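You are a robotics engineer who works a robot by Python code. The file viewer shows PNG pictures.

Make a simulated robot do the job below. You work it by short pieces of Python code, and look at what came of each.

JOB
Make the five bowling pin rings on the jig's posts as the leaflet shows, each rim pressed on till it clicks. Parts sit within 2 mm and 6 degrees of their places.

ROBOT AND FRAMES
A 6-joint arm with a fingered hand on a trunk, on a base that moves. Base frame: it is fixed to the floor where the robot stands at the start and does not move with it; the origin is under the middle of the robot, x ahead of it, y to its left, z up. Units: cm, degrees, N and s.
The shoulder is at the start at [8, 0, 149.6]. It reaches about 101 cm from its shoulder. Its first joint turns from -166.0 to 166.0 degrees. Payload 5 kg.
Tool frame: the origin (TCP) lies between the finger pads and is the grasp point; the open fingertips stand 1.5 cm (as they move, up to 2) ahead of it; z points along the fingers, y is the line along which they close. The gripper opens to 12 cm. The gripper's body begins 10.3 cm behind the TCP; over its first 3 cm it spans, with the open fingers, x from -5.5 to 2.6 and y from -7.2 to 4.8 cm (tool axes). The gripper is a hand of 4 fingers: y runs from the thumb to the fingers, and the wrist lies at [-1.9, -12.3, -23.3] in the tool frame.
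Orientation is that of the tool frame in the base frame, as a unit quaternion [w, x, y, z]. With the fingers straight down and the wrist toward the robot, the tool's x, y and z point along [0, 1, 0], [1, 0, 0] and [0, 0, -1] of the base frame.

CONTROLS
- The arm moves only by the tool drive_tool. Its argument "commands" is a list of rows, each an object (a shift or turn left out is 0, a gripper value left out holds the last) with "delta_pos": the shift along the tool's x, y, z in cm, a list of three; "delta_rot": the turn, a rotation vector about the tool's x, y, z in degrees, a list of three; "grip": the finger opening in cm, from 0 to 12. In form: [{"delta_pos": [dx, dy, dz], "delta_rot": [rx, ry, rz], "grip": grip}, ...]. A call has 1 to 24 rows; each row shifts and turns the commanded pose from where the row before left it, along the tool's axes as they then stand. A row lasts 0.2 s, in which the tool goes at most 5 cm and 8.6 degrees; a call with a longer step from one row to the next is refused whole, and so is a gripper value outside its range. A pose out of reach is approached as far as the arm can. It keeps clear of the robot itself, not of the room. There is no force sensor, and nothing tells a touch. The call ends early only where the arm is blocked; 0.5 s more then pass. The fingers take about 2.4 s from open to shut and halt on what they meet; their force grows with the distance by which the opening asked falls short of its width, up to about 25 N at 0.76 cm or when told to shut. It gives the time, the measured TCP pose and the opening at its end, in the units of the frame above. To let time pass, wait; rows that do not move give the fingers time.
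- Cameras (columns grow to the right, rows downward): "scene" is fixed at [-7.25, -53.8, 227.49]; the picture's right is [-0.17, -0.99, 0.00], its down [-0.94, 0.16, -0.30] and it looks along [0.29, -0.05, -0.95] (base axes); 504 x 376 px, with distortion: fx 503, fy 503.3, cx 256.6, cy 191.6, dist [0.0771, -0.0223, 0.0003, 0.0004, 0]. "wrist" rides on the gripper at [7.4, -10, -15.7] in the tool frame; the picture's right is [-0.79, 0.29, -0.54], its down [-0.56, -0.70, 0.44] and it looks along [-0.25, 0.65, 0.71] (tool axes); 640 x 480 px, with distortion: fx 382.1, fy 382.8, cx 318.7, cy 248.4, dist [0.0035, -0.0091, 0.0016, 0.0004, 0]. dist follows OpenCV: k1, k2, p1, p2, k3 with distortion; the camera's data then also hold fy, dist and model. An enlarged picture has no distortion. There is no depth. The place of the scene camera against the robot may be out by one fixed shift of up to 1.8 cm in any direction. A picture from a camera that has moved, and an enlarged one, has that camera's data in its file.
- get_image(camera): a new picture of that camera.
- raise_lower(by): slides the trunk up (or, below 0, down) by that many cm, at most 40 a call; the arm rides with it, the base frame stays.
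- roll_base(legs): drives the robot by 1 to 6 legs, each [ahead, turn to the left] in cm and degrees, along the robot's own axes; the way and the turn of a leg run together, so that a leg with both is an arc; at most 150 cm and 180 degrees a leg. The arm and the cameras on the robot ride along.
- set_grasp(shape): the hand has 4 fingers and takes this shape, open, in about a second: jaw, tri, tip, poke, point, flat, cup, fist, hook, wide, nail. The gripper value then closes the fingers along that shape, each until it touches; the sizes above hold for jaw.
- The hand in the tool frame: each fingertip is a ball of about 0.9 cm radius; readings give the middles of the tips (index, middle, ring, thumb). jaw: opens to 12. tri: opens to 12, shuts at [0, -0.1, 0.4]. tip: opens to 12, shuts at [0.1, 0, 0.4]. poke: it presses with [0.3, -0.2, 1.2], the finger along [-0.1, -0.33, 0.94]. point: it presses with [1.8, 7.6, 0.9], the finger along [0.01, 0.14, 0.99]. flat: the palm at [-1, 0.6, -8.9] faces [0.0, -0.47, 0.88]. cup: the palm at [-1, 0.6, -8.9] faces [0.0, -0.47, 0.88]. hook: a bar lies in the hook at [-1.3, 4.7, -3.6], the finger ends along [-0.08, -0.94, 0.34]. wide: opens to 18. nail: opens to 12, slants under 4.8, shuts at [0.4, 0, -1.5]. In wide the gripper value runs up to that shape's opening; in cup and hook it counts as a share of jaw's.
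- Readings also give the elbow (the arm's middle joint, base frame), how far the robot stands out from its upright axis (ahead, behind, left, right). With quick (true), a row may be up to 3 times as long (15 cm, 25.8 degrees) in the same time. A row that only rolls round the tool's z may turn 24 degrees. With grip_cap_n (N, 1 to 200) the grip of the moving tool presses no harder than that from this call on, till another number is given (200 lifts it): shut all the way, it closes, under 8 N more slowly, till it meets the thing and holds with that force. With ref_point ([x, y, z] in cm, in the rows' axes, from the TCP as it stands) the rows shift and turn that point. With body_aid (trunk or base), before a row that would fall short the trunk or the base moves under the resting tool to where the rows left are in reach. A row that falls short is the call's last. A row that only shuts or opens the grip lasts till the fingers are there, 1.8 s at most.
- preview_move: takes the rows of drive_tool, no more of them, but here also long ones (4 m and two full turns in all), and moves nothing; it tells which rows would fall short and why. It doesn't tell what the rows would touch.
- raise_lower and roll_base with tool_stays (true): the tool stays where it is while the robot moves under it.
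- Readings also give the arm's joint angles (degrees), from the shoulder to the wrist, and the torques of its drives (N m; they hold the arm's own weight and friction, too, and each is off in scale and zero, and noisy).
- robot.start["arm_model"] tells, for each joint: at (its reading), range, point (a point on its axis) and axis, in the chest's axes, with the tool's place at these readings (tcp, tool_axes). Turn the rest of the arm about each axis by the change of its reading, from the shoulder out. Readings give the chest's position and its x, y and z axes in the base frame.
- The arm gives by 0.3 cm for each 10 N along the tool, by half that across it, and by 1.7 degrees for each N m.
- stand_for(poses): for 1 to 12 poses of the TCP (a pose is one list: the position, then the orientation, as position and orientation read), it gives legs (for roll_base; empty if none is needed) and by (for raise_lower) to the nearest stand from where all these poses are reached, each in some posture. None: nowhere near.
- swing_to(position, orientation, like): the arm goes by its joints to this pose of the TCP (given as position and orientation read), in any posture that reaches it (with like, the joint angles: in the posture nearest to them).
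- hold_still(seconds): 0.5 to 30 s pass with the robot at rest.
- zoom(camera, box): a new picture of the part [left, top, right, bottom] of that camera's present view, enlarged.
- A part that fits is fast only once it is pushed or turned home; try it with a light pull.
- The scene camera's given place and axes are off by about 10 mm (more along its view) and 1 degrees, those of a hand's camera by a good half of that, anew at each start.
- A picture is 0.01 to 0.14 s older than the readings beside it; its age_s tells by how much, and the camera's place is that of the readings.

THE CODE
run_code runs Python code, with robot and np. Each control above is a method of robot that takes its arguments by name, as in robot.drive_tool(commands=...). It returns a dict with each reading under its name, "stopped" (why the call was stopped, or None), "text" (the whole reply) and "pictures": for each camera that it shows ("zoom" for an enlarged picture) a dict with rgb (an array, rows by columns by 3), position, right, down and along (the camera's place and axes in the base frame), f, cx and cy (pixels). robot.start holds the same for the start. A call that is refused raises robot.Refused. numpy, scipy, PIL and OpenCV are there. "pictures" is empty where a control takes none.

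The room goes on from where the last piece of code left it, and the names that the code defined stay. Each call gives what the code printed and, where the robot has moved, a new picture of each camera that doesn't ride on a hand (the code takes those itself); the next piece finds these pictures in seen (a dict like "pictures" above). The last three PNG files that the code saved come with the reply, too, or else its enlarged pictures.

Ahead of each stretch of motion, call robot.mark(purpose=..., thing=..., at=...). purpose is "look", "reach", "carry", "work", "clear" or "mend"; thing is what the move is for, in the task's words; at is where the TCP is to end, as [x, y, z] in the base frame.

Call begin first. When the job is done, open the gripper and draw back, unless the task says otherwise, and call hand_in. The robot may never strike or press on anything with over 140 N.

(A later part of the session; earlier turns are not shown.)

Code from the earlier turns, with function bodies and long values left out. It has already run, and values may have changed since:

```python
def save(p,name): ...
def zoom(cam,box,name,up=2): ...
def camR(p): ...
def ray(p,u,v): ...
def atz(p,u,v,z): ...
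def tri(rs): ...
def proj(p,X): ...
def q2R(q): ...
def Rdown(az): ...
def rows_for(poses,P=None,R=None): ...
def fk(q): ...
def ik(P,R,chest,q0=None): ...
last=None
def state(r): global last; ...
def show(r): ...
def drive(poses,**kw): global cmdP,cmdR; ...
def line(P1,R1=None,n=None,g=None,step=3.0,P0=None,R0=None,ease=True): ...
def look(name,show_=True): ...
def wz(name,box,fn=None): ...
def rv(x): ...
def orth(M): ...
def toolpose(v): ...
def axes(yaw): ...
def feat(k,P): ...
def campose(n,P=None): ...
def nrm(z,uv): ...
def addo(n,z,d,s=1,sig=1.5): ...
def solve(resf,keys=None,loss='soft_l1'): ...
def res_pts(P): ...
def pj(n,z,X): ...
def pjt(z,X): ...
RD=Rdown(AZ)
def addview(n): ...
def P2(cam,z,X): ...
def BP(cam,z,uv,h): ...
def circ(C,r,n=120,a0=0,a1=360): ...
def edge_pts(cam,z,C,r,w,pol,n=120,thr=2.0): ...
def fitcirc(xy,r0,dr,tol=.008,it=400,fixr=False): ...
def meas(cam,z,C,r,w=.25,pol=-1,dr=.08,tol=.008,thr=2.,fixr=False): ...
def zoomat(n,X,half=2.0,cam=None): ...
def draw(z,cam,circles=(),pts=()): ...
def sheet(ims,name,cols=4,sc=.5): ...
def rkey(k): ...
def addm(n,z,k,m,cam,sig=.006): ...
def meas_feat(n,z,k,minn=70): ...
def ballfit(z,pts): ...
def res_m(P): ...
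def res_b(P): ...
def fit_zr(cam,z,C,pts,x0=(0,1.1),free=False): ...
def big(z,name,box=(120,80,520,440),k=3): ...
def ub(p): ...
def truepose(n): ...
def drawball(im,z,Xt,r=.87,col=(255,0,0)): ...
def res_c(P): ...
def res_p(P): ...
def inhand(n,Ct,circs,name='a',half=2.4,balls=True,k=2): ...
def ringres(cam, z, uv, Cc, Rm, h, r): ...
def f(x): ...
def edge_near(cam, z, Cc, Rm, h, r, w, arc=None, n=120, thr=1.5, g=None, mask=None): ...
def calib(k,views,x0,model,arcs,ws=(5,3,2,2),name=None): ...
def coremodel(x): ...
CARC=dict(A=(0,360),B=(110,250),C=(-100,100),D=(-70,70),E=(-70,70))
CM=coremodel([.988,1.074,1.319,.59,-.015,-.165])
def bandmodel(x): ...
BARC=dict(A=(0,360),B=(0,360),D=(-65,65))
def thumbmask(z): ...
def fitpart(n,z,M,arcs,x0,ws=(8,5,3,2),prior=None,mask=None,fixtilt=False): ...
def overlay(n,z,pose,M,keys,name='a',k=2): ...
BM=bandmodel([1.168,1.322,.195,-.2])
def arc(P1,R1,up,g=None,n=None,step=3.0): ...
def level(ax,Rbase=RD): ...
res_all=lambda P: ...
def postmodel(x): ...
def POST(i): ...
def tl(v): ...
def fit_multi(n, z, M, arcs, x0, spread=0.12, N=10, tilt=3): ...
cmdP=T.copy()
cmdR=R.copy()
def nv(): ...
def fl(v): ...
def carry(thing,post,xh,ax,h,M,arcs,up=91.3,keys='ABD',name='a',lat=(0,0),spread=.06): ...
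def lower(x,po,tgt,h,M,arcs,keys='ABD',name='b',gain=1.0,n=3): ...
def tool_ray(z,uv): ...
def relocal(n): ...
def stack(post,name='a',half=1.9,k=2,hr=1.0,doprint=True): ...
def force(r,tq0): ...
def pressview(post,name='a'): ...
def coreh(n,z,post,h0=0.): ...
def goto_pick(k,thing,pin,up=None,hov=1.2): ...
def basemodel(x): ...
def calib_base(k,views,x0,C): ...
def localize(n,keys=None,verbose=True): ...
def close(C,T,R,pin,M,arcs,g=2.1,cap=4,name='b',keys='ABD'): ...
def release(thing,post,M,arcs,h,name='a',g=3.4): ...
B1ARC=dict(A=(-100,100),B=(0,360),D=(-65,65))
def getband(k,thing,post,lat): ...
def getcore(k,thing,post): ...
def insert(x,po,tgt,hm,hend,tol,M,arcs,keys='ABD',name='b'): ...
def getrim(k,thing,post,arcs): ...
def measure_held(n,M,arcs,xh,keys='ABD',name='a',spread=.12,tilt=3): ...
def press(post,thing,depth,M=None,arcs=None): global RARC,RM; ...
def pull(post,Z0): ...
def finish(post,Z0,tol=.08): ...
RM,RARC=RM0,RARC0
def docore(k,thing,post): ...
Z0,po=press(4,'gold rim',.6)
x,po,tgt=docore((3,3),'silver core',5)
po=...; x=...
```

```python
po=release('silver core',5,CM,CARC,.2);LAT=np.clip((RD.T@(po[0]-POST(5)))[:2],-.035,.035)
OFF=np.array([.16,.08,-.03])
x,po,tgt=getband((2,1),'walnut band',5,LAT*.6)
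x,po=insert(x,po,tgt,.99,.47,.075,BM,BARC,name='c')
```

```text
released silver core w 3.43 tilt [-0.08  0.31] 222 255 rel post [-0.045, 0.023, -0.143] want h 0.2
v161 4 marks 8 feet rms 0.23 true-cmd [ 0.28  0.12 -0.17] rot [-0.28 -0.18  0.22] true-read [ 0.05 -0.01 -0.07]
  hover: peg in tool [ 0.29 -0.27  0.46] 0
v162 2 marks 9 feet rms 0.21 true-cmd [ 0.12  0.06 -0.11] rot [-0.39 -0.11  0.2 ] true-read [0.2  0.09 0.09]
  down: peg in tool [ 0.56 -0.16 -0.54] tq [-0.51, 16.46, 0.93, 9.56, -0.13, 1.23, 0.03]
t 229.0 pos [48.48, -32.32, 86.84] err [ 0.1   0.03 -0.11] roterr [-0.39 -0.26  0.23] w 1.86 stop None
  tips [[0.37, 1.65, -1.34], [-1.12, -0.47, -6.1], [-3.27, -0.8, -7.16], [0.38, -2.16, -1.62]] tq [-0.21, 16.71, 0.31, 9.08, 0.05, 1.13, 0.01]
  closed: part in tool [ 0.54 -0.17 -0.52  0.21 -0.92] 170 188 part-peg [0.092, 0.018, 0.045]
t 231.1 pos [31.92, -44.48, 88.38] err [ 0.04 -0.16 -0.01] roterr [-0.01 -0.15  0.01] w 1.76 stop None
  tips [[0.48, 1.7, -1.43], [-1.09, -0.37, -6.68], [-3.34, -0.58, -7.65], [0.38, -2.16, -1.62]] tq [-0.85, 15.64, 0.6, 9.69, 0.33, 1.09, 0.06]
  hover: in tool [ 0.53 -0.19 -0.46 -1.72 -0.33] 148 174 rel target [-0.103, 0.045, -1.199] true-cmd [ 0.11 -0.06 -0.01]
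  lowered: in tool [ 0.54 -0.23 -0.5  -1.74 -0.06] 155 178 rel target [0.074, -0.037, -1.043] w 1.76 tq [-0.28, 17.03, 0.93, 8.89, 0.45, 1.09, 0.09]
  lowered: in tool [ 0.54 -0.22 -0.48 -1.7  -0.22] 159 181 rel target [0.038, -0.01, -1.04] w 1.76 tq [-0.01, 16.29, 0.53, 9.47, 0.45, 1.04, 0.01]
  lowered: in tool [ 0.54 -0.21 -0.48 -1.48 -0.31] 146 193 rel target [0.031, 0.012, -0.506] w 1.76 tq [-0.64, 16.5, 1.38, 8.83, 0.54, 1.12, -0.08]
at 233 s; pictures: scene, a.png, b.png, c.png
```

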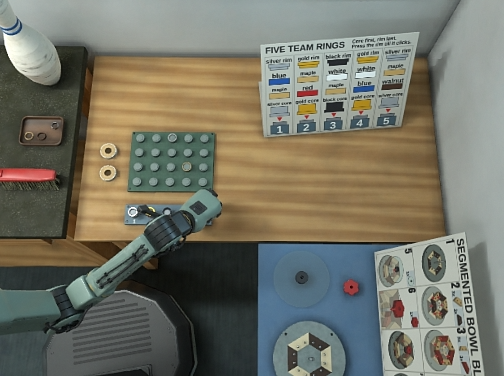

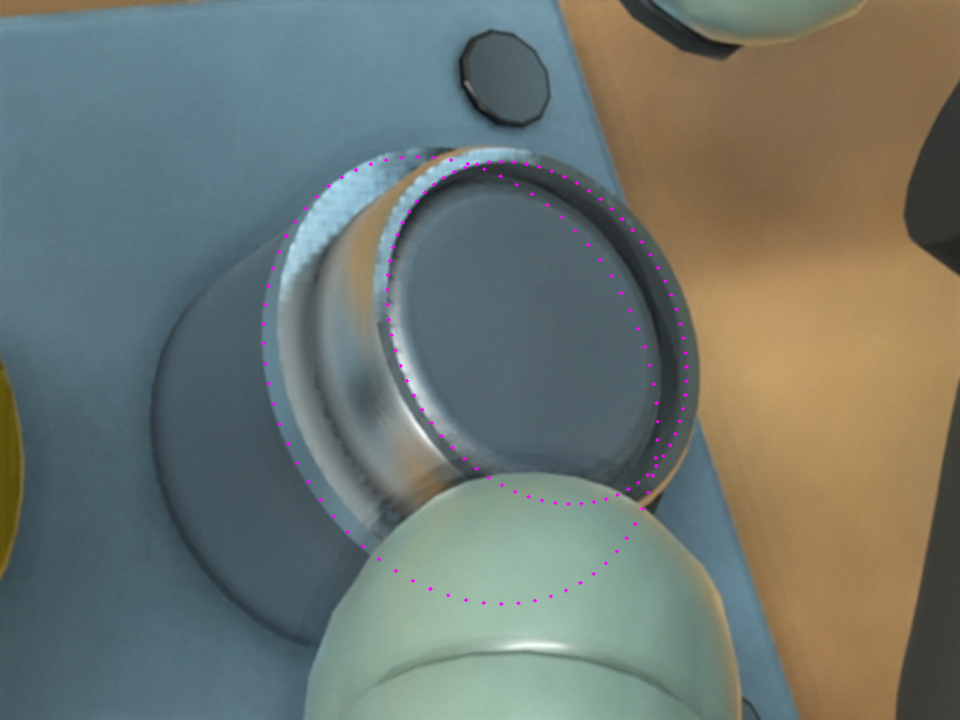

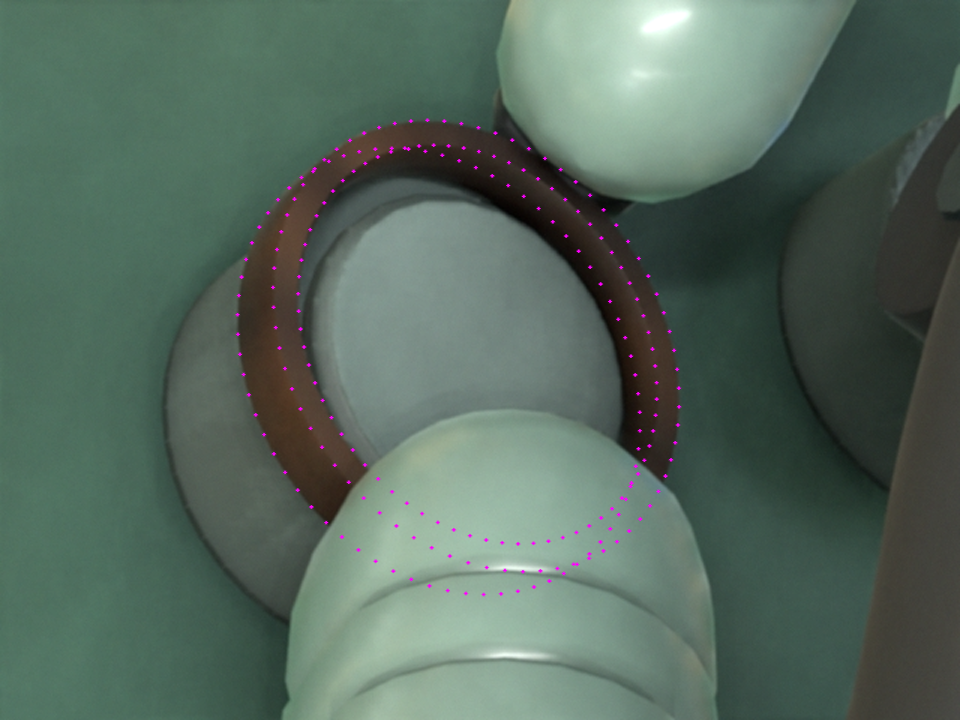

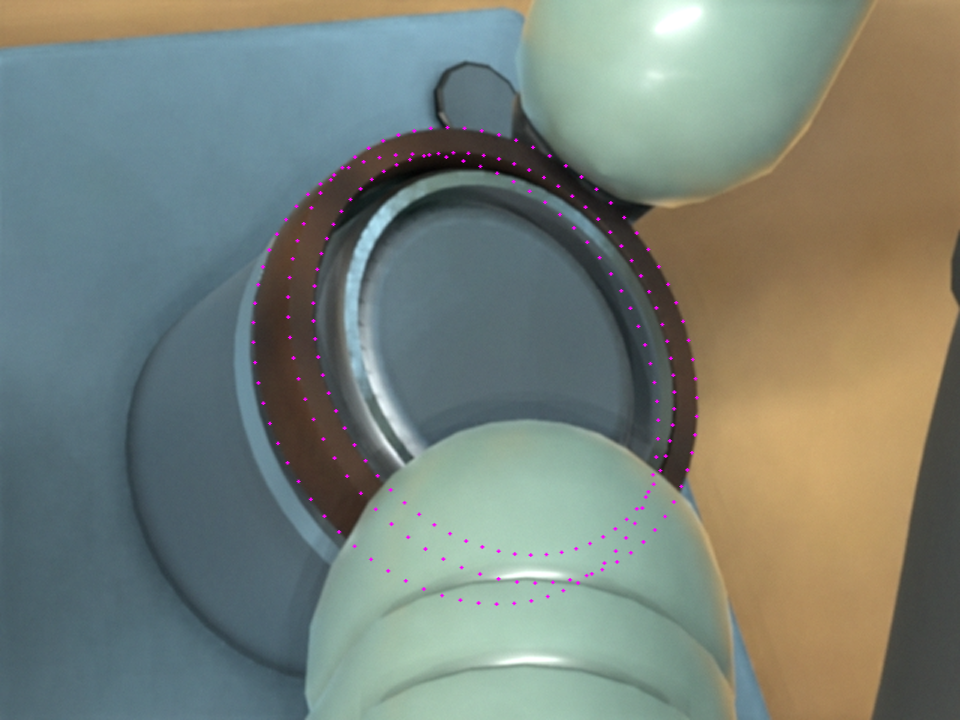

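```python
po=release('walnut band',5,BM,B1ARC,.4)
x,po,tgt=getband((2,3),'maple band',5,LAT*.6)
x,po=insert(x,po,tgt,.99,.8,.075,BM,BARC,name='c')
```

```text
released walnut band w 3.29 tilt [-0.13  0.12] 144 159 rel post [0.015, 0.016, -0.354] want h 0.4
v169 3 marks 10 feet rms 0.22 true-cmd [ 0.17 -0.02 -0.04] rot [0.26 0.04 0.1 ] true-read [-0.03 -0.03  0.1 ]
  hover: peg in tool [ 0.46 -0.3   0.59] 0
v170 3 marks 10 feet rms 0.21 true-cmd [ 0.13 -0.02  0.01] rot [0.14 0.15 0.08] true-read [-0.03 -0.09  0.04]
  down: peg in tool [ 0.43 -0.19 -0.55] tq [-0.73, 18.48, 0.57, 9.26, -0.05, 1.19, 0.19]
t 238.8 pos [46.82, -41.65, 86.83] err [0.04 0.08 0.01] roterr [-0.04  0.11  0.12] w 1.77 stop None
  tips [[0.34, 1.69, -1.44], [-1.05, -0.42, -6.24], [-3.3, -0.8, -7.06], [0.32, -2.07, -1.54]] tq [-0.35, 19.6, 0.66, 9.72, 0.12, 0.94, -0.01]
  closed: part in tool [ 0.55 -0.28 -0.63 -0.57 -0.83] 202 209 part-peg [0.101, -0.075, -0.013]
t 240.9 pos [32.01, -44.41, 88.38] err [ 0.06 -0.07  0.11] roterr [-0.27 -0.32  0.01] w 1.75 stop None
  tips [[0.34, 1.69, -1.44], [-1.14, -0.3, -6.69], [-3.28, -0.76, -7.65], [0.32, -2.07, -1.54]] tq [-0.81, 16.38, 0.85, 8.29, 0.45, 1.18, 0.11]
  hover: in tool [ 0.53 -0.25 -0.57 -0.53 -0.94] 170 188 rel target [-0.028, 0.085, -1.272] true-cmd [ 0.15 -0.07  0.06]
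  lowered: in tool [ 0.54 -0.26 -0.59 -0.5  -0.96] 177 203 rel target [0.107, 0.018, -1.092] w 1.75 tq [-1.28, 16.07, 0.44, 9.3, 0.3, 1.24, 0.09]
  lowered: in tool [ 0.54 -0.28 -0.6  -0.54 -0.91] 176 203 rel target [0.043, -0.049, -0.975] w 1.75 tq [-0.04, 16.61, 0.6, 8.93, 0.49, 1.11, 0.09]
  lowered: in tool [ 0.54 -0.27 -0.59 -0.37 -0.98] 181 202 rel target [-0.017, -0.001, -0.833] w 1.75 tq [-0.19, 15.39, 1.27, 10.07, 0.44, 1.19, -0.01]
at 243 s; pictures: scene, a.png, b.png, c.png
```

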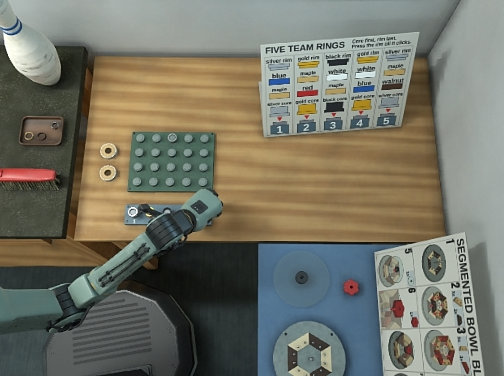

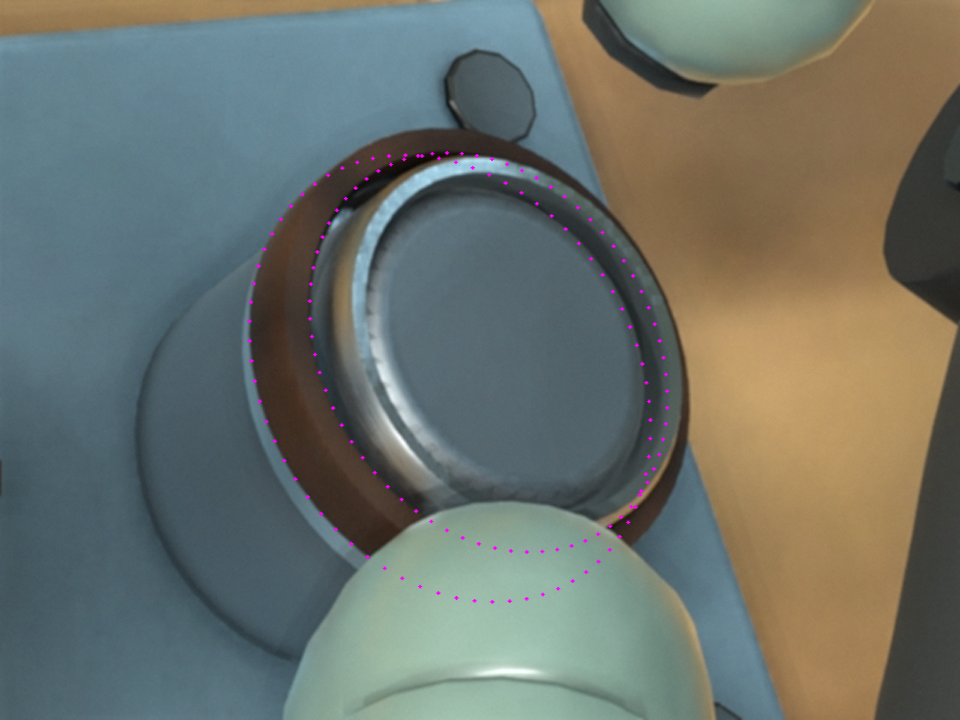

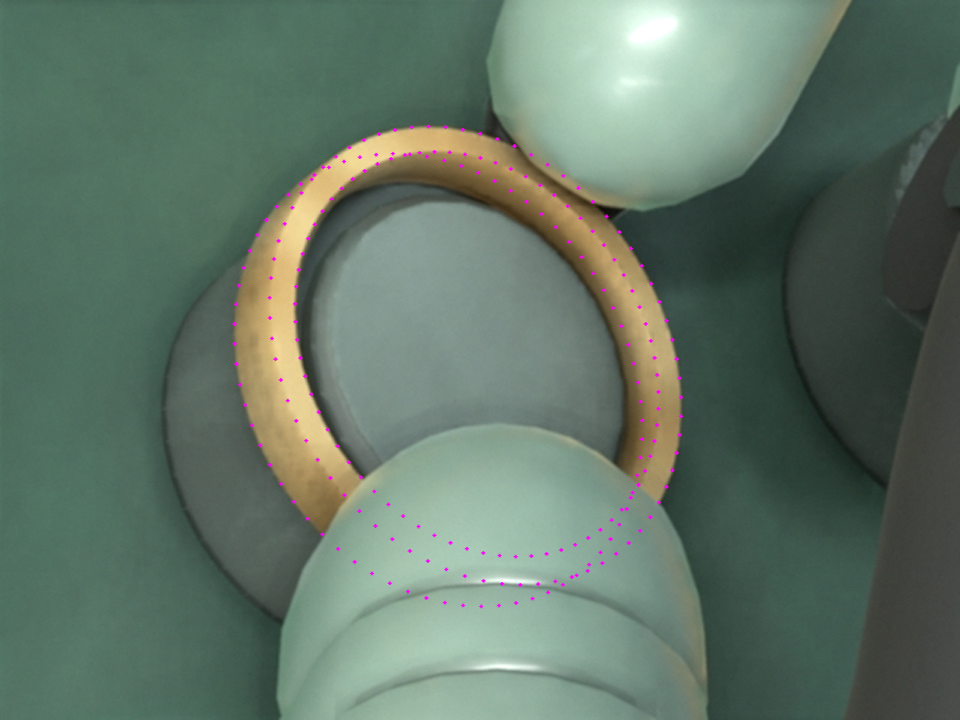

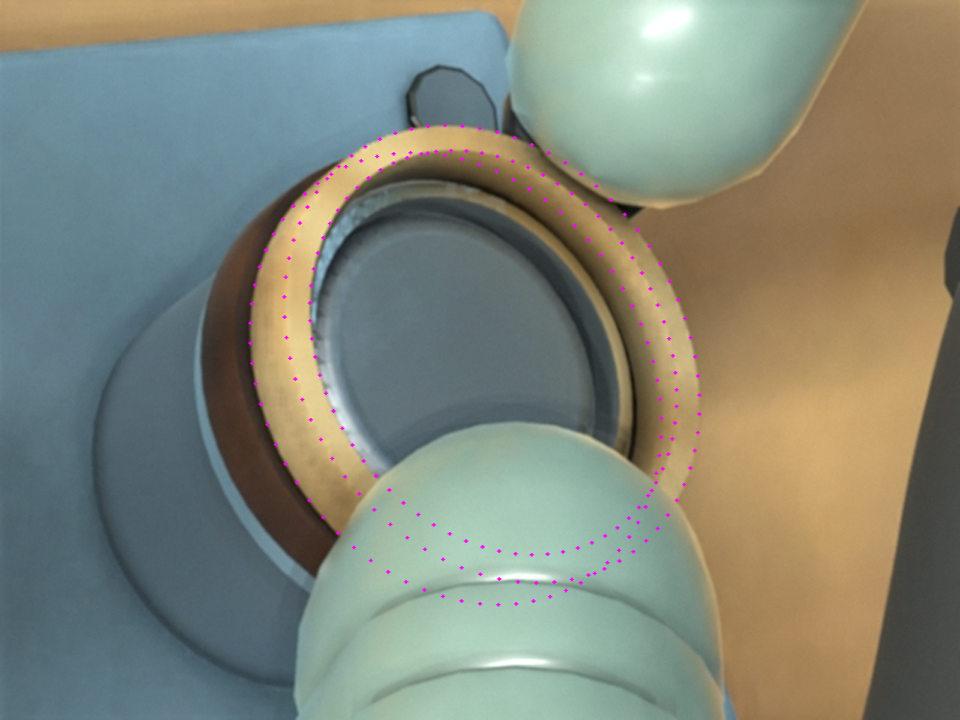

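```python
po=release('maple band',5,BM,BARC,.8);LATB=(RD.T@(po[0]-POST(5)))[:2]
xh,ax=getrim((0,2),'silver rim',5,RARC)
assert abs(xh[2]+.6)<.13 and np.abs(xh[3:]).max()<5 and 1.5<last['width']<2.0
ZFIX=float(xh[2])
x,po,tgt,q=carry('silver rim',5,xh,ax,1.48,RM,RARC,up=90.0,lat=LATB*.6,keys='AD',name='b')
assert q>.75 and np.abs(x[:3]-xh[:3]).max()<.17
x,po=insert(x,po,tgt,1.21,1.1,.07,RM,RARC,keys='AD',name='c');ZFIX=None
```

```text
released maple band w 3.27 tilt [ 0.08 -0.14] 205 228 rel post [-0.051, -0.013, -0.773] want h 0.8
v177 2 marks 4 feet rms 0.25 true-cmd [0.28 0.04 0.02] rot [ 0.09 -0.06  0.14] true-read [ 0.08 -0.02 -0.09]
  hover: peg in tool [ 0.36 -0.34  0.61] 0
v178 2 marks 5 feet rms 0.17 true-cmd [0.18 0.03 0.  ] rot [ 0.13 -0.03  0.13] true-read [-0.    0.02  0.02]
  down: peg in tool [ 0.5  -0.19 -0.66] tq [0.18, 22.68, 0.26, 10.11, -0.27, 1.33, 0.11]
t 249.1 pos [56.66, -38.68, 86.84] err [ 0.04 -0.1   0.06] roterr [ 0.04 -0.11  0.12] w 1.73 stop None
  tips [[0.36, 1.67, -1.38], [-1.07, -0.37, -6.25], [-3.28, -0.79, -7.24], [0.31, -2.11, -1.61]] tq [0.02, 21.68, 0.5, 9.4, -0.33, 0.96, 0.06]
  closed: part in tool [ 0.54 -0.33 -0.66  0.03  0.65] 155 169 part-peg [0.055, -0.114, -0.062]
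  lifted [ 0.53 -0.32 -0.62 -0.18 -0.31] 159 168 [0.193, -0.098, -0.755] 1.72
t 252.3 pos [32.17, -44.25, 88.47] err [ 0.22  0.08 -0.  ] roterr [-0.1  -0.26  0.12] w 1.71 stop None
  tips [[0.36, 1.67, -1.38], [-1.09, -0.3, -6.82], [-3.28, -0.57, -7.61], [0.31, -2.11, -1.61]] tq [0.64, 15.57, -0.01, 9.13, 0.33, 1.15, 0.01]
  hover: in tool [ 0.53 -0.3  -0.6  -0.36 -0.48] 160 177 rel target [0.147, 0.092, -1.513] true-cmd [0.3  0.   0.08]
  lowered: in tool [ 0.53 -0.3  -0.6  -0.52 -0.44] 163 178 rel target [-0.035, -0.007, -1.229] w 1.71 tq [0.22, 15.77, 1.33, 8.46, 0.53, 1.14, 0.06]
  lowered: in tool [ 0.53 -0.3  -0.6  -0.38  0.08] 162 177 rel target [-0.045, 0.01, -1.106] w 1.71 tq [-0.33, 15.36, -0.09, 8.48, 0.35, 0.97, 0.06]
at 254 s; pictures: scene, a.png, b.png, c.png
```

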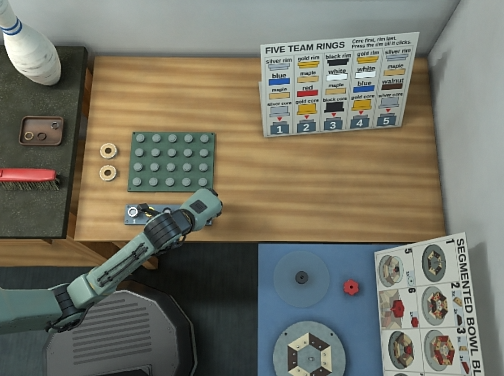

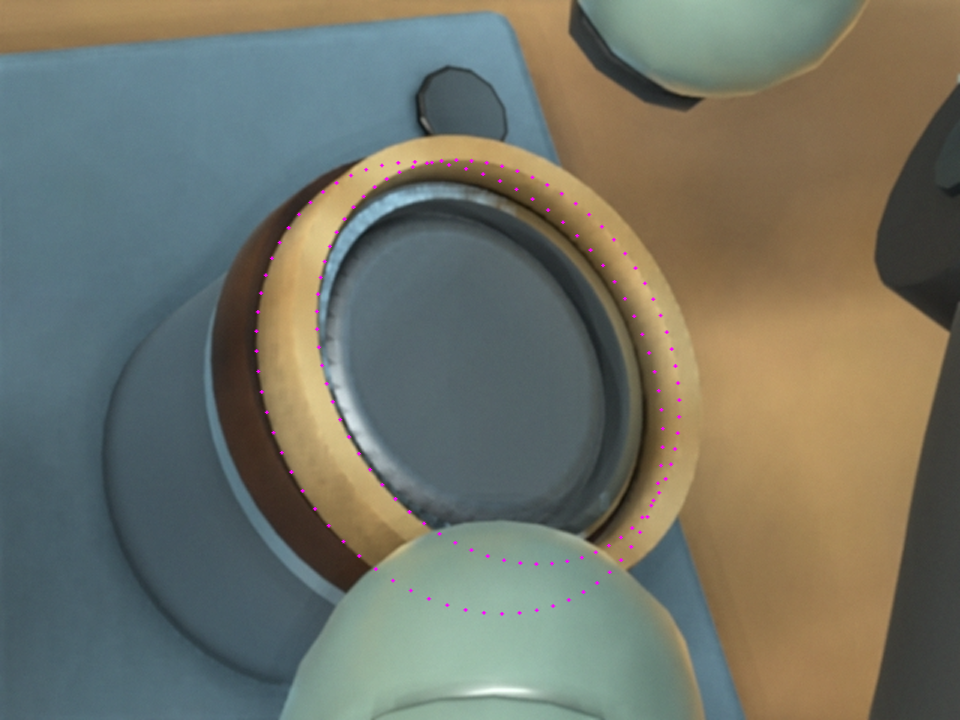

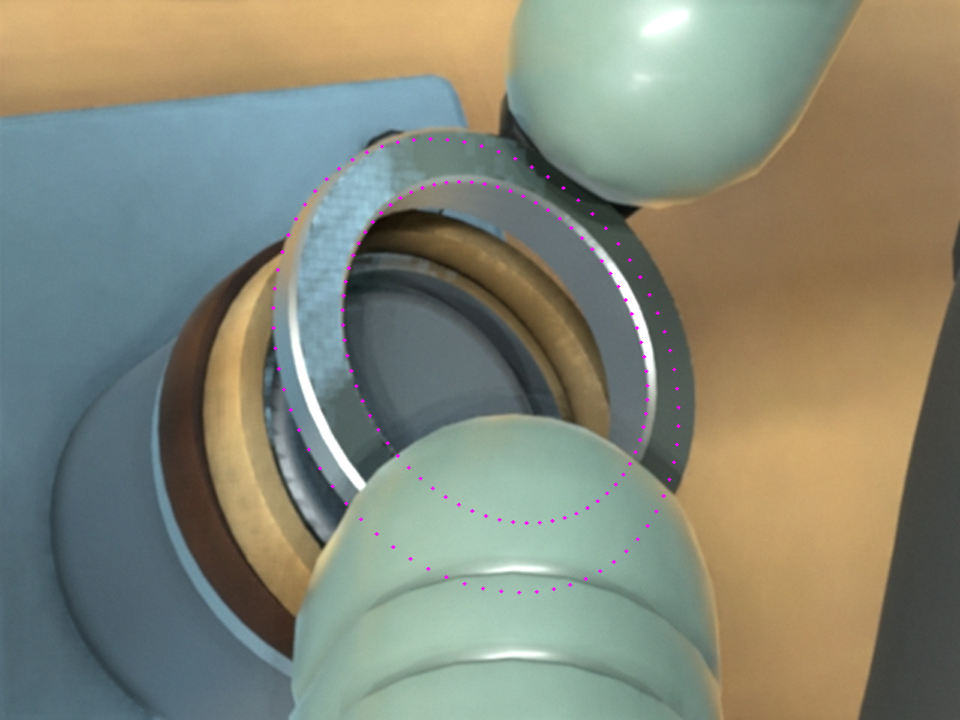

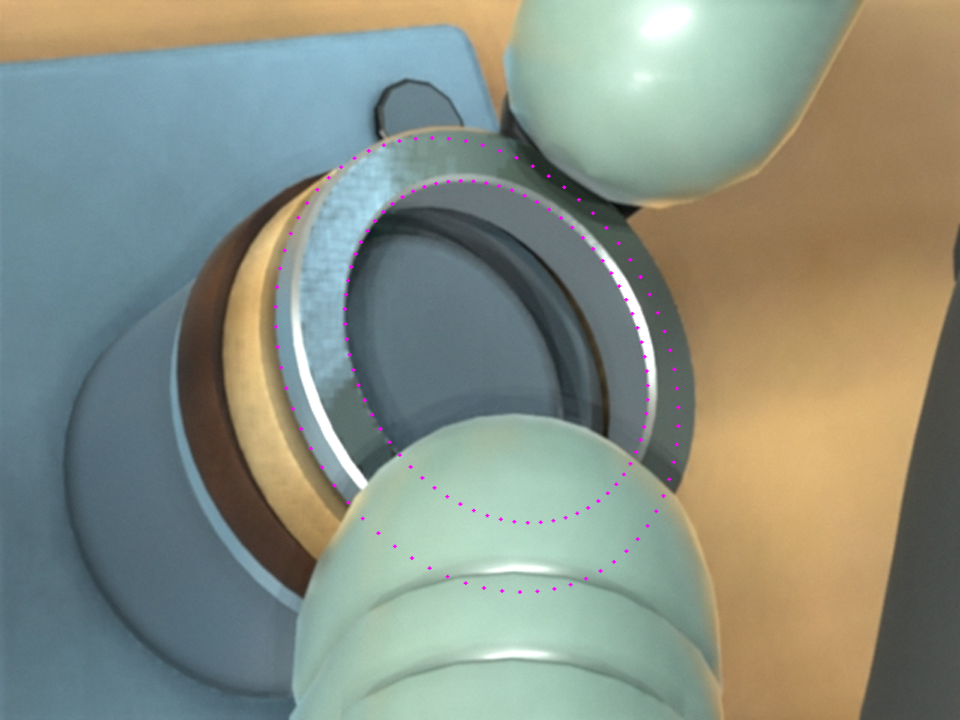

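```python
Z0,po=press(5,'silver rim',.62)
if po[0][2]-POST(5)[2]<1.07: po=pull(5,Z0-.08)
```

```text
press F [0.77 2.53 9.5 ] err [0.09 0.16 0.51] w 1.74
v184 rim in tool [ 0.52 -0.26 -0.62 -0.1   0.29] 163 176 rel post [-0.05, 0.015, -0.972]
w 1.68
v185 rim in tool [ 0.52 -0.24 -0.53  0.41  2.75] 154 178 rel post [-0.091, 0.062, -1.075]
at 255 s; pictures: scene, a.png, b.png
```

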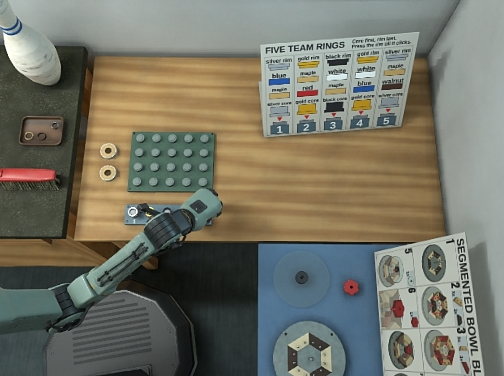

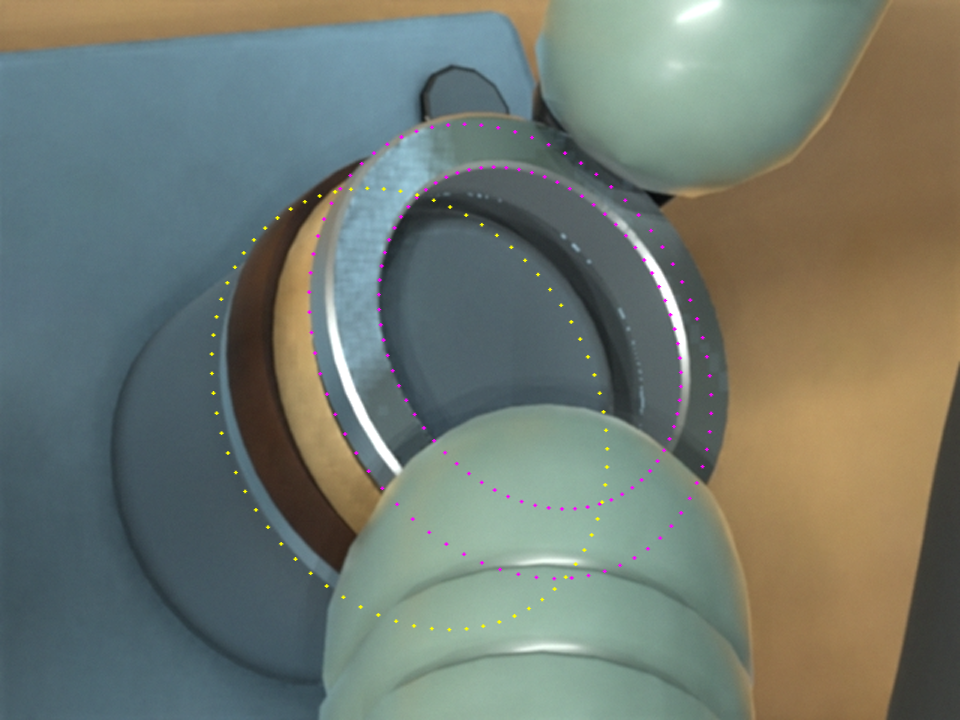

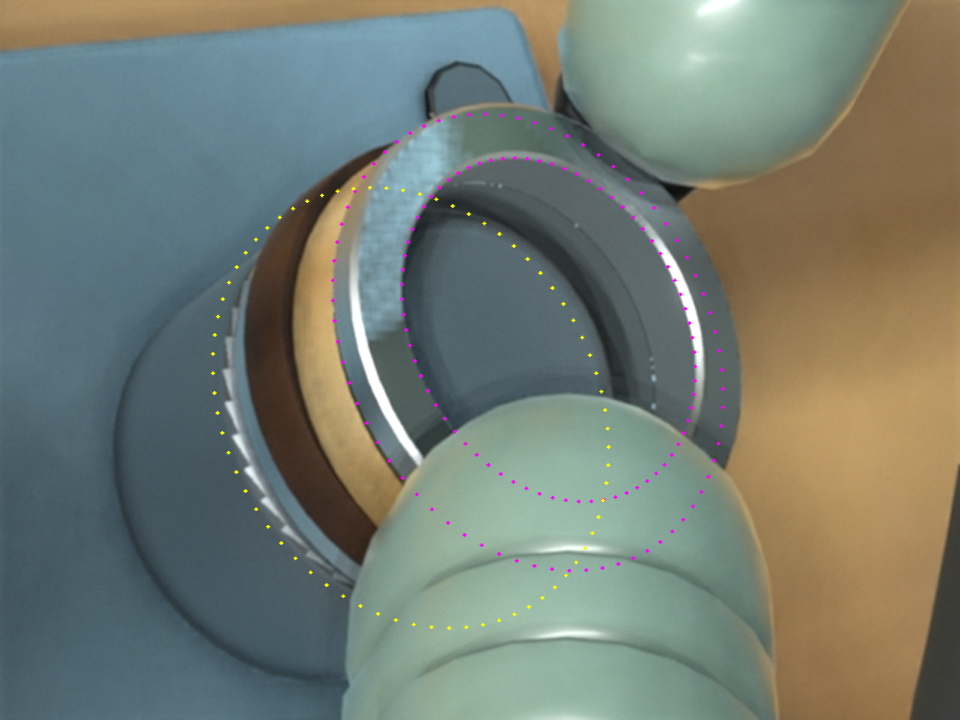

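```python
r=drive([(np.r_[cmdP[:2],Z0-.1],cmdR,None)])
robot.mark(purpose='clear',thing='ring 5',at=[52.,-27.,101.])
r=drive([(cmdP,cmdR,3.5)]);print('w',r['width'])
po,T,R=stack(5,hr=1.0,k=1.5)
assert abs(po[0][2]-POST(5)[2]-1.0)<.08
P0=cmdP.copy();P1=np.array([52.,-27.,101.]);path=[]
from math import comb
B=[P0,P0+[0,0,6],P0+[2,2,12],P1+[-6,-4,0],P1,P1]
for i in range(1,13):
    s=i/12;path.append((sum(comb(5,j)*s**j*(1-s)**(5-j)*B[j] for j in range(6)),RD,None if i<3 else 10.))
print(robot.preview_move(commands=rows_for(path))['text'].split('\n')[0],max(np.linalg.norm(r_['delta_pos']) for r_ in rows_for(path)))
r=drive(path);show(r)
zoom('scene',[124,185,214,245],'b')
```

```text
w 3.49
v186 rim in tool [ 0.58 -0.3  -0.61  0.13 -0.05] 208 220 rel post [-0.046, 0.018, -0.962]
every row is in reach 3.7457890598803143
t 259.7 pos [52.32, -26.93, 100.94] err [ 0.32  0.07 -0.06] roterr [ 0.08 -0.22  0.01] w 10.0 stop None
  tips [[0.01, 5.91, 0.49], [-1.01, -0.44, -5.53], [-3.28, -0.78, -6.49], [-0.05, -6.03, 0.37]] tq [-0.48, 20.14, 0.55, 6.95, -0.19, 1.16, 0.08]
at 260 s; pictures: scene, a.png, b.png
```

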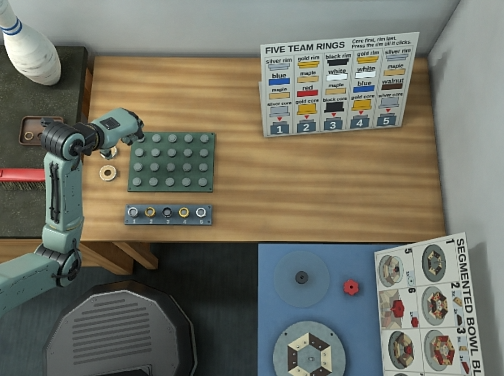

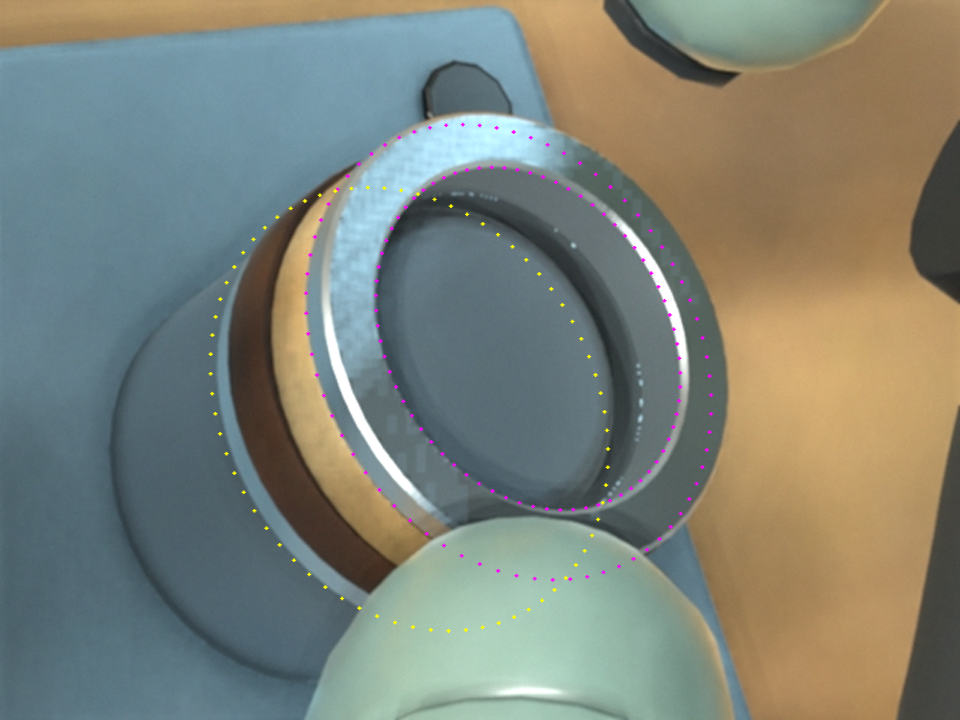

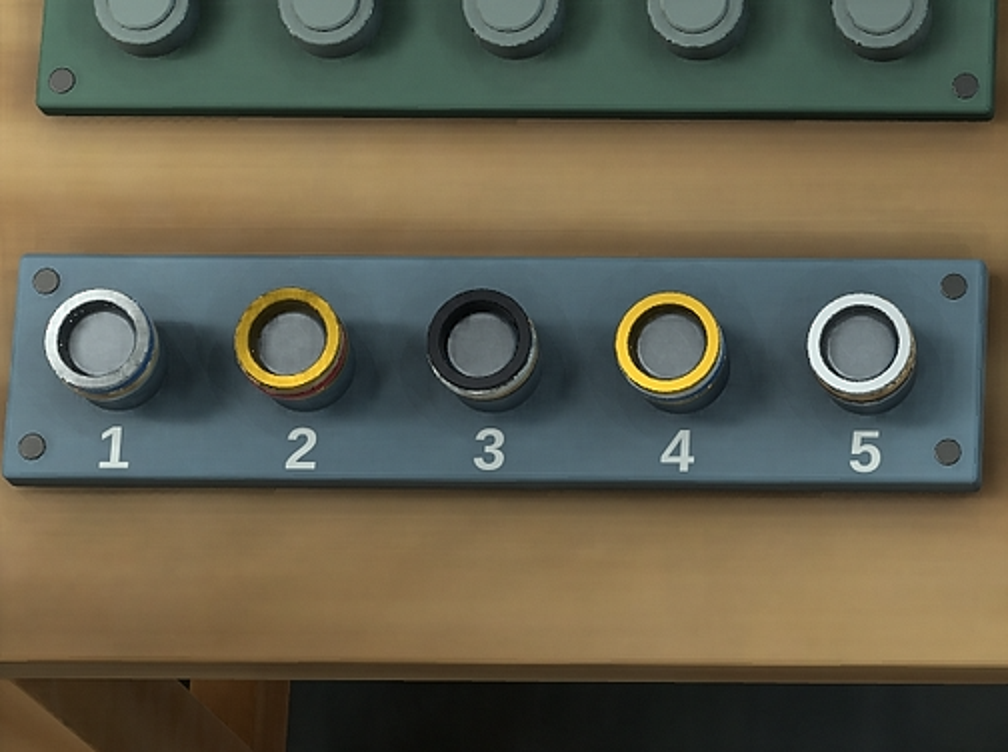

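Request:
hand_in()

```text
Handed in.
```

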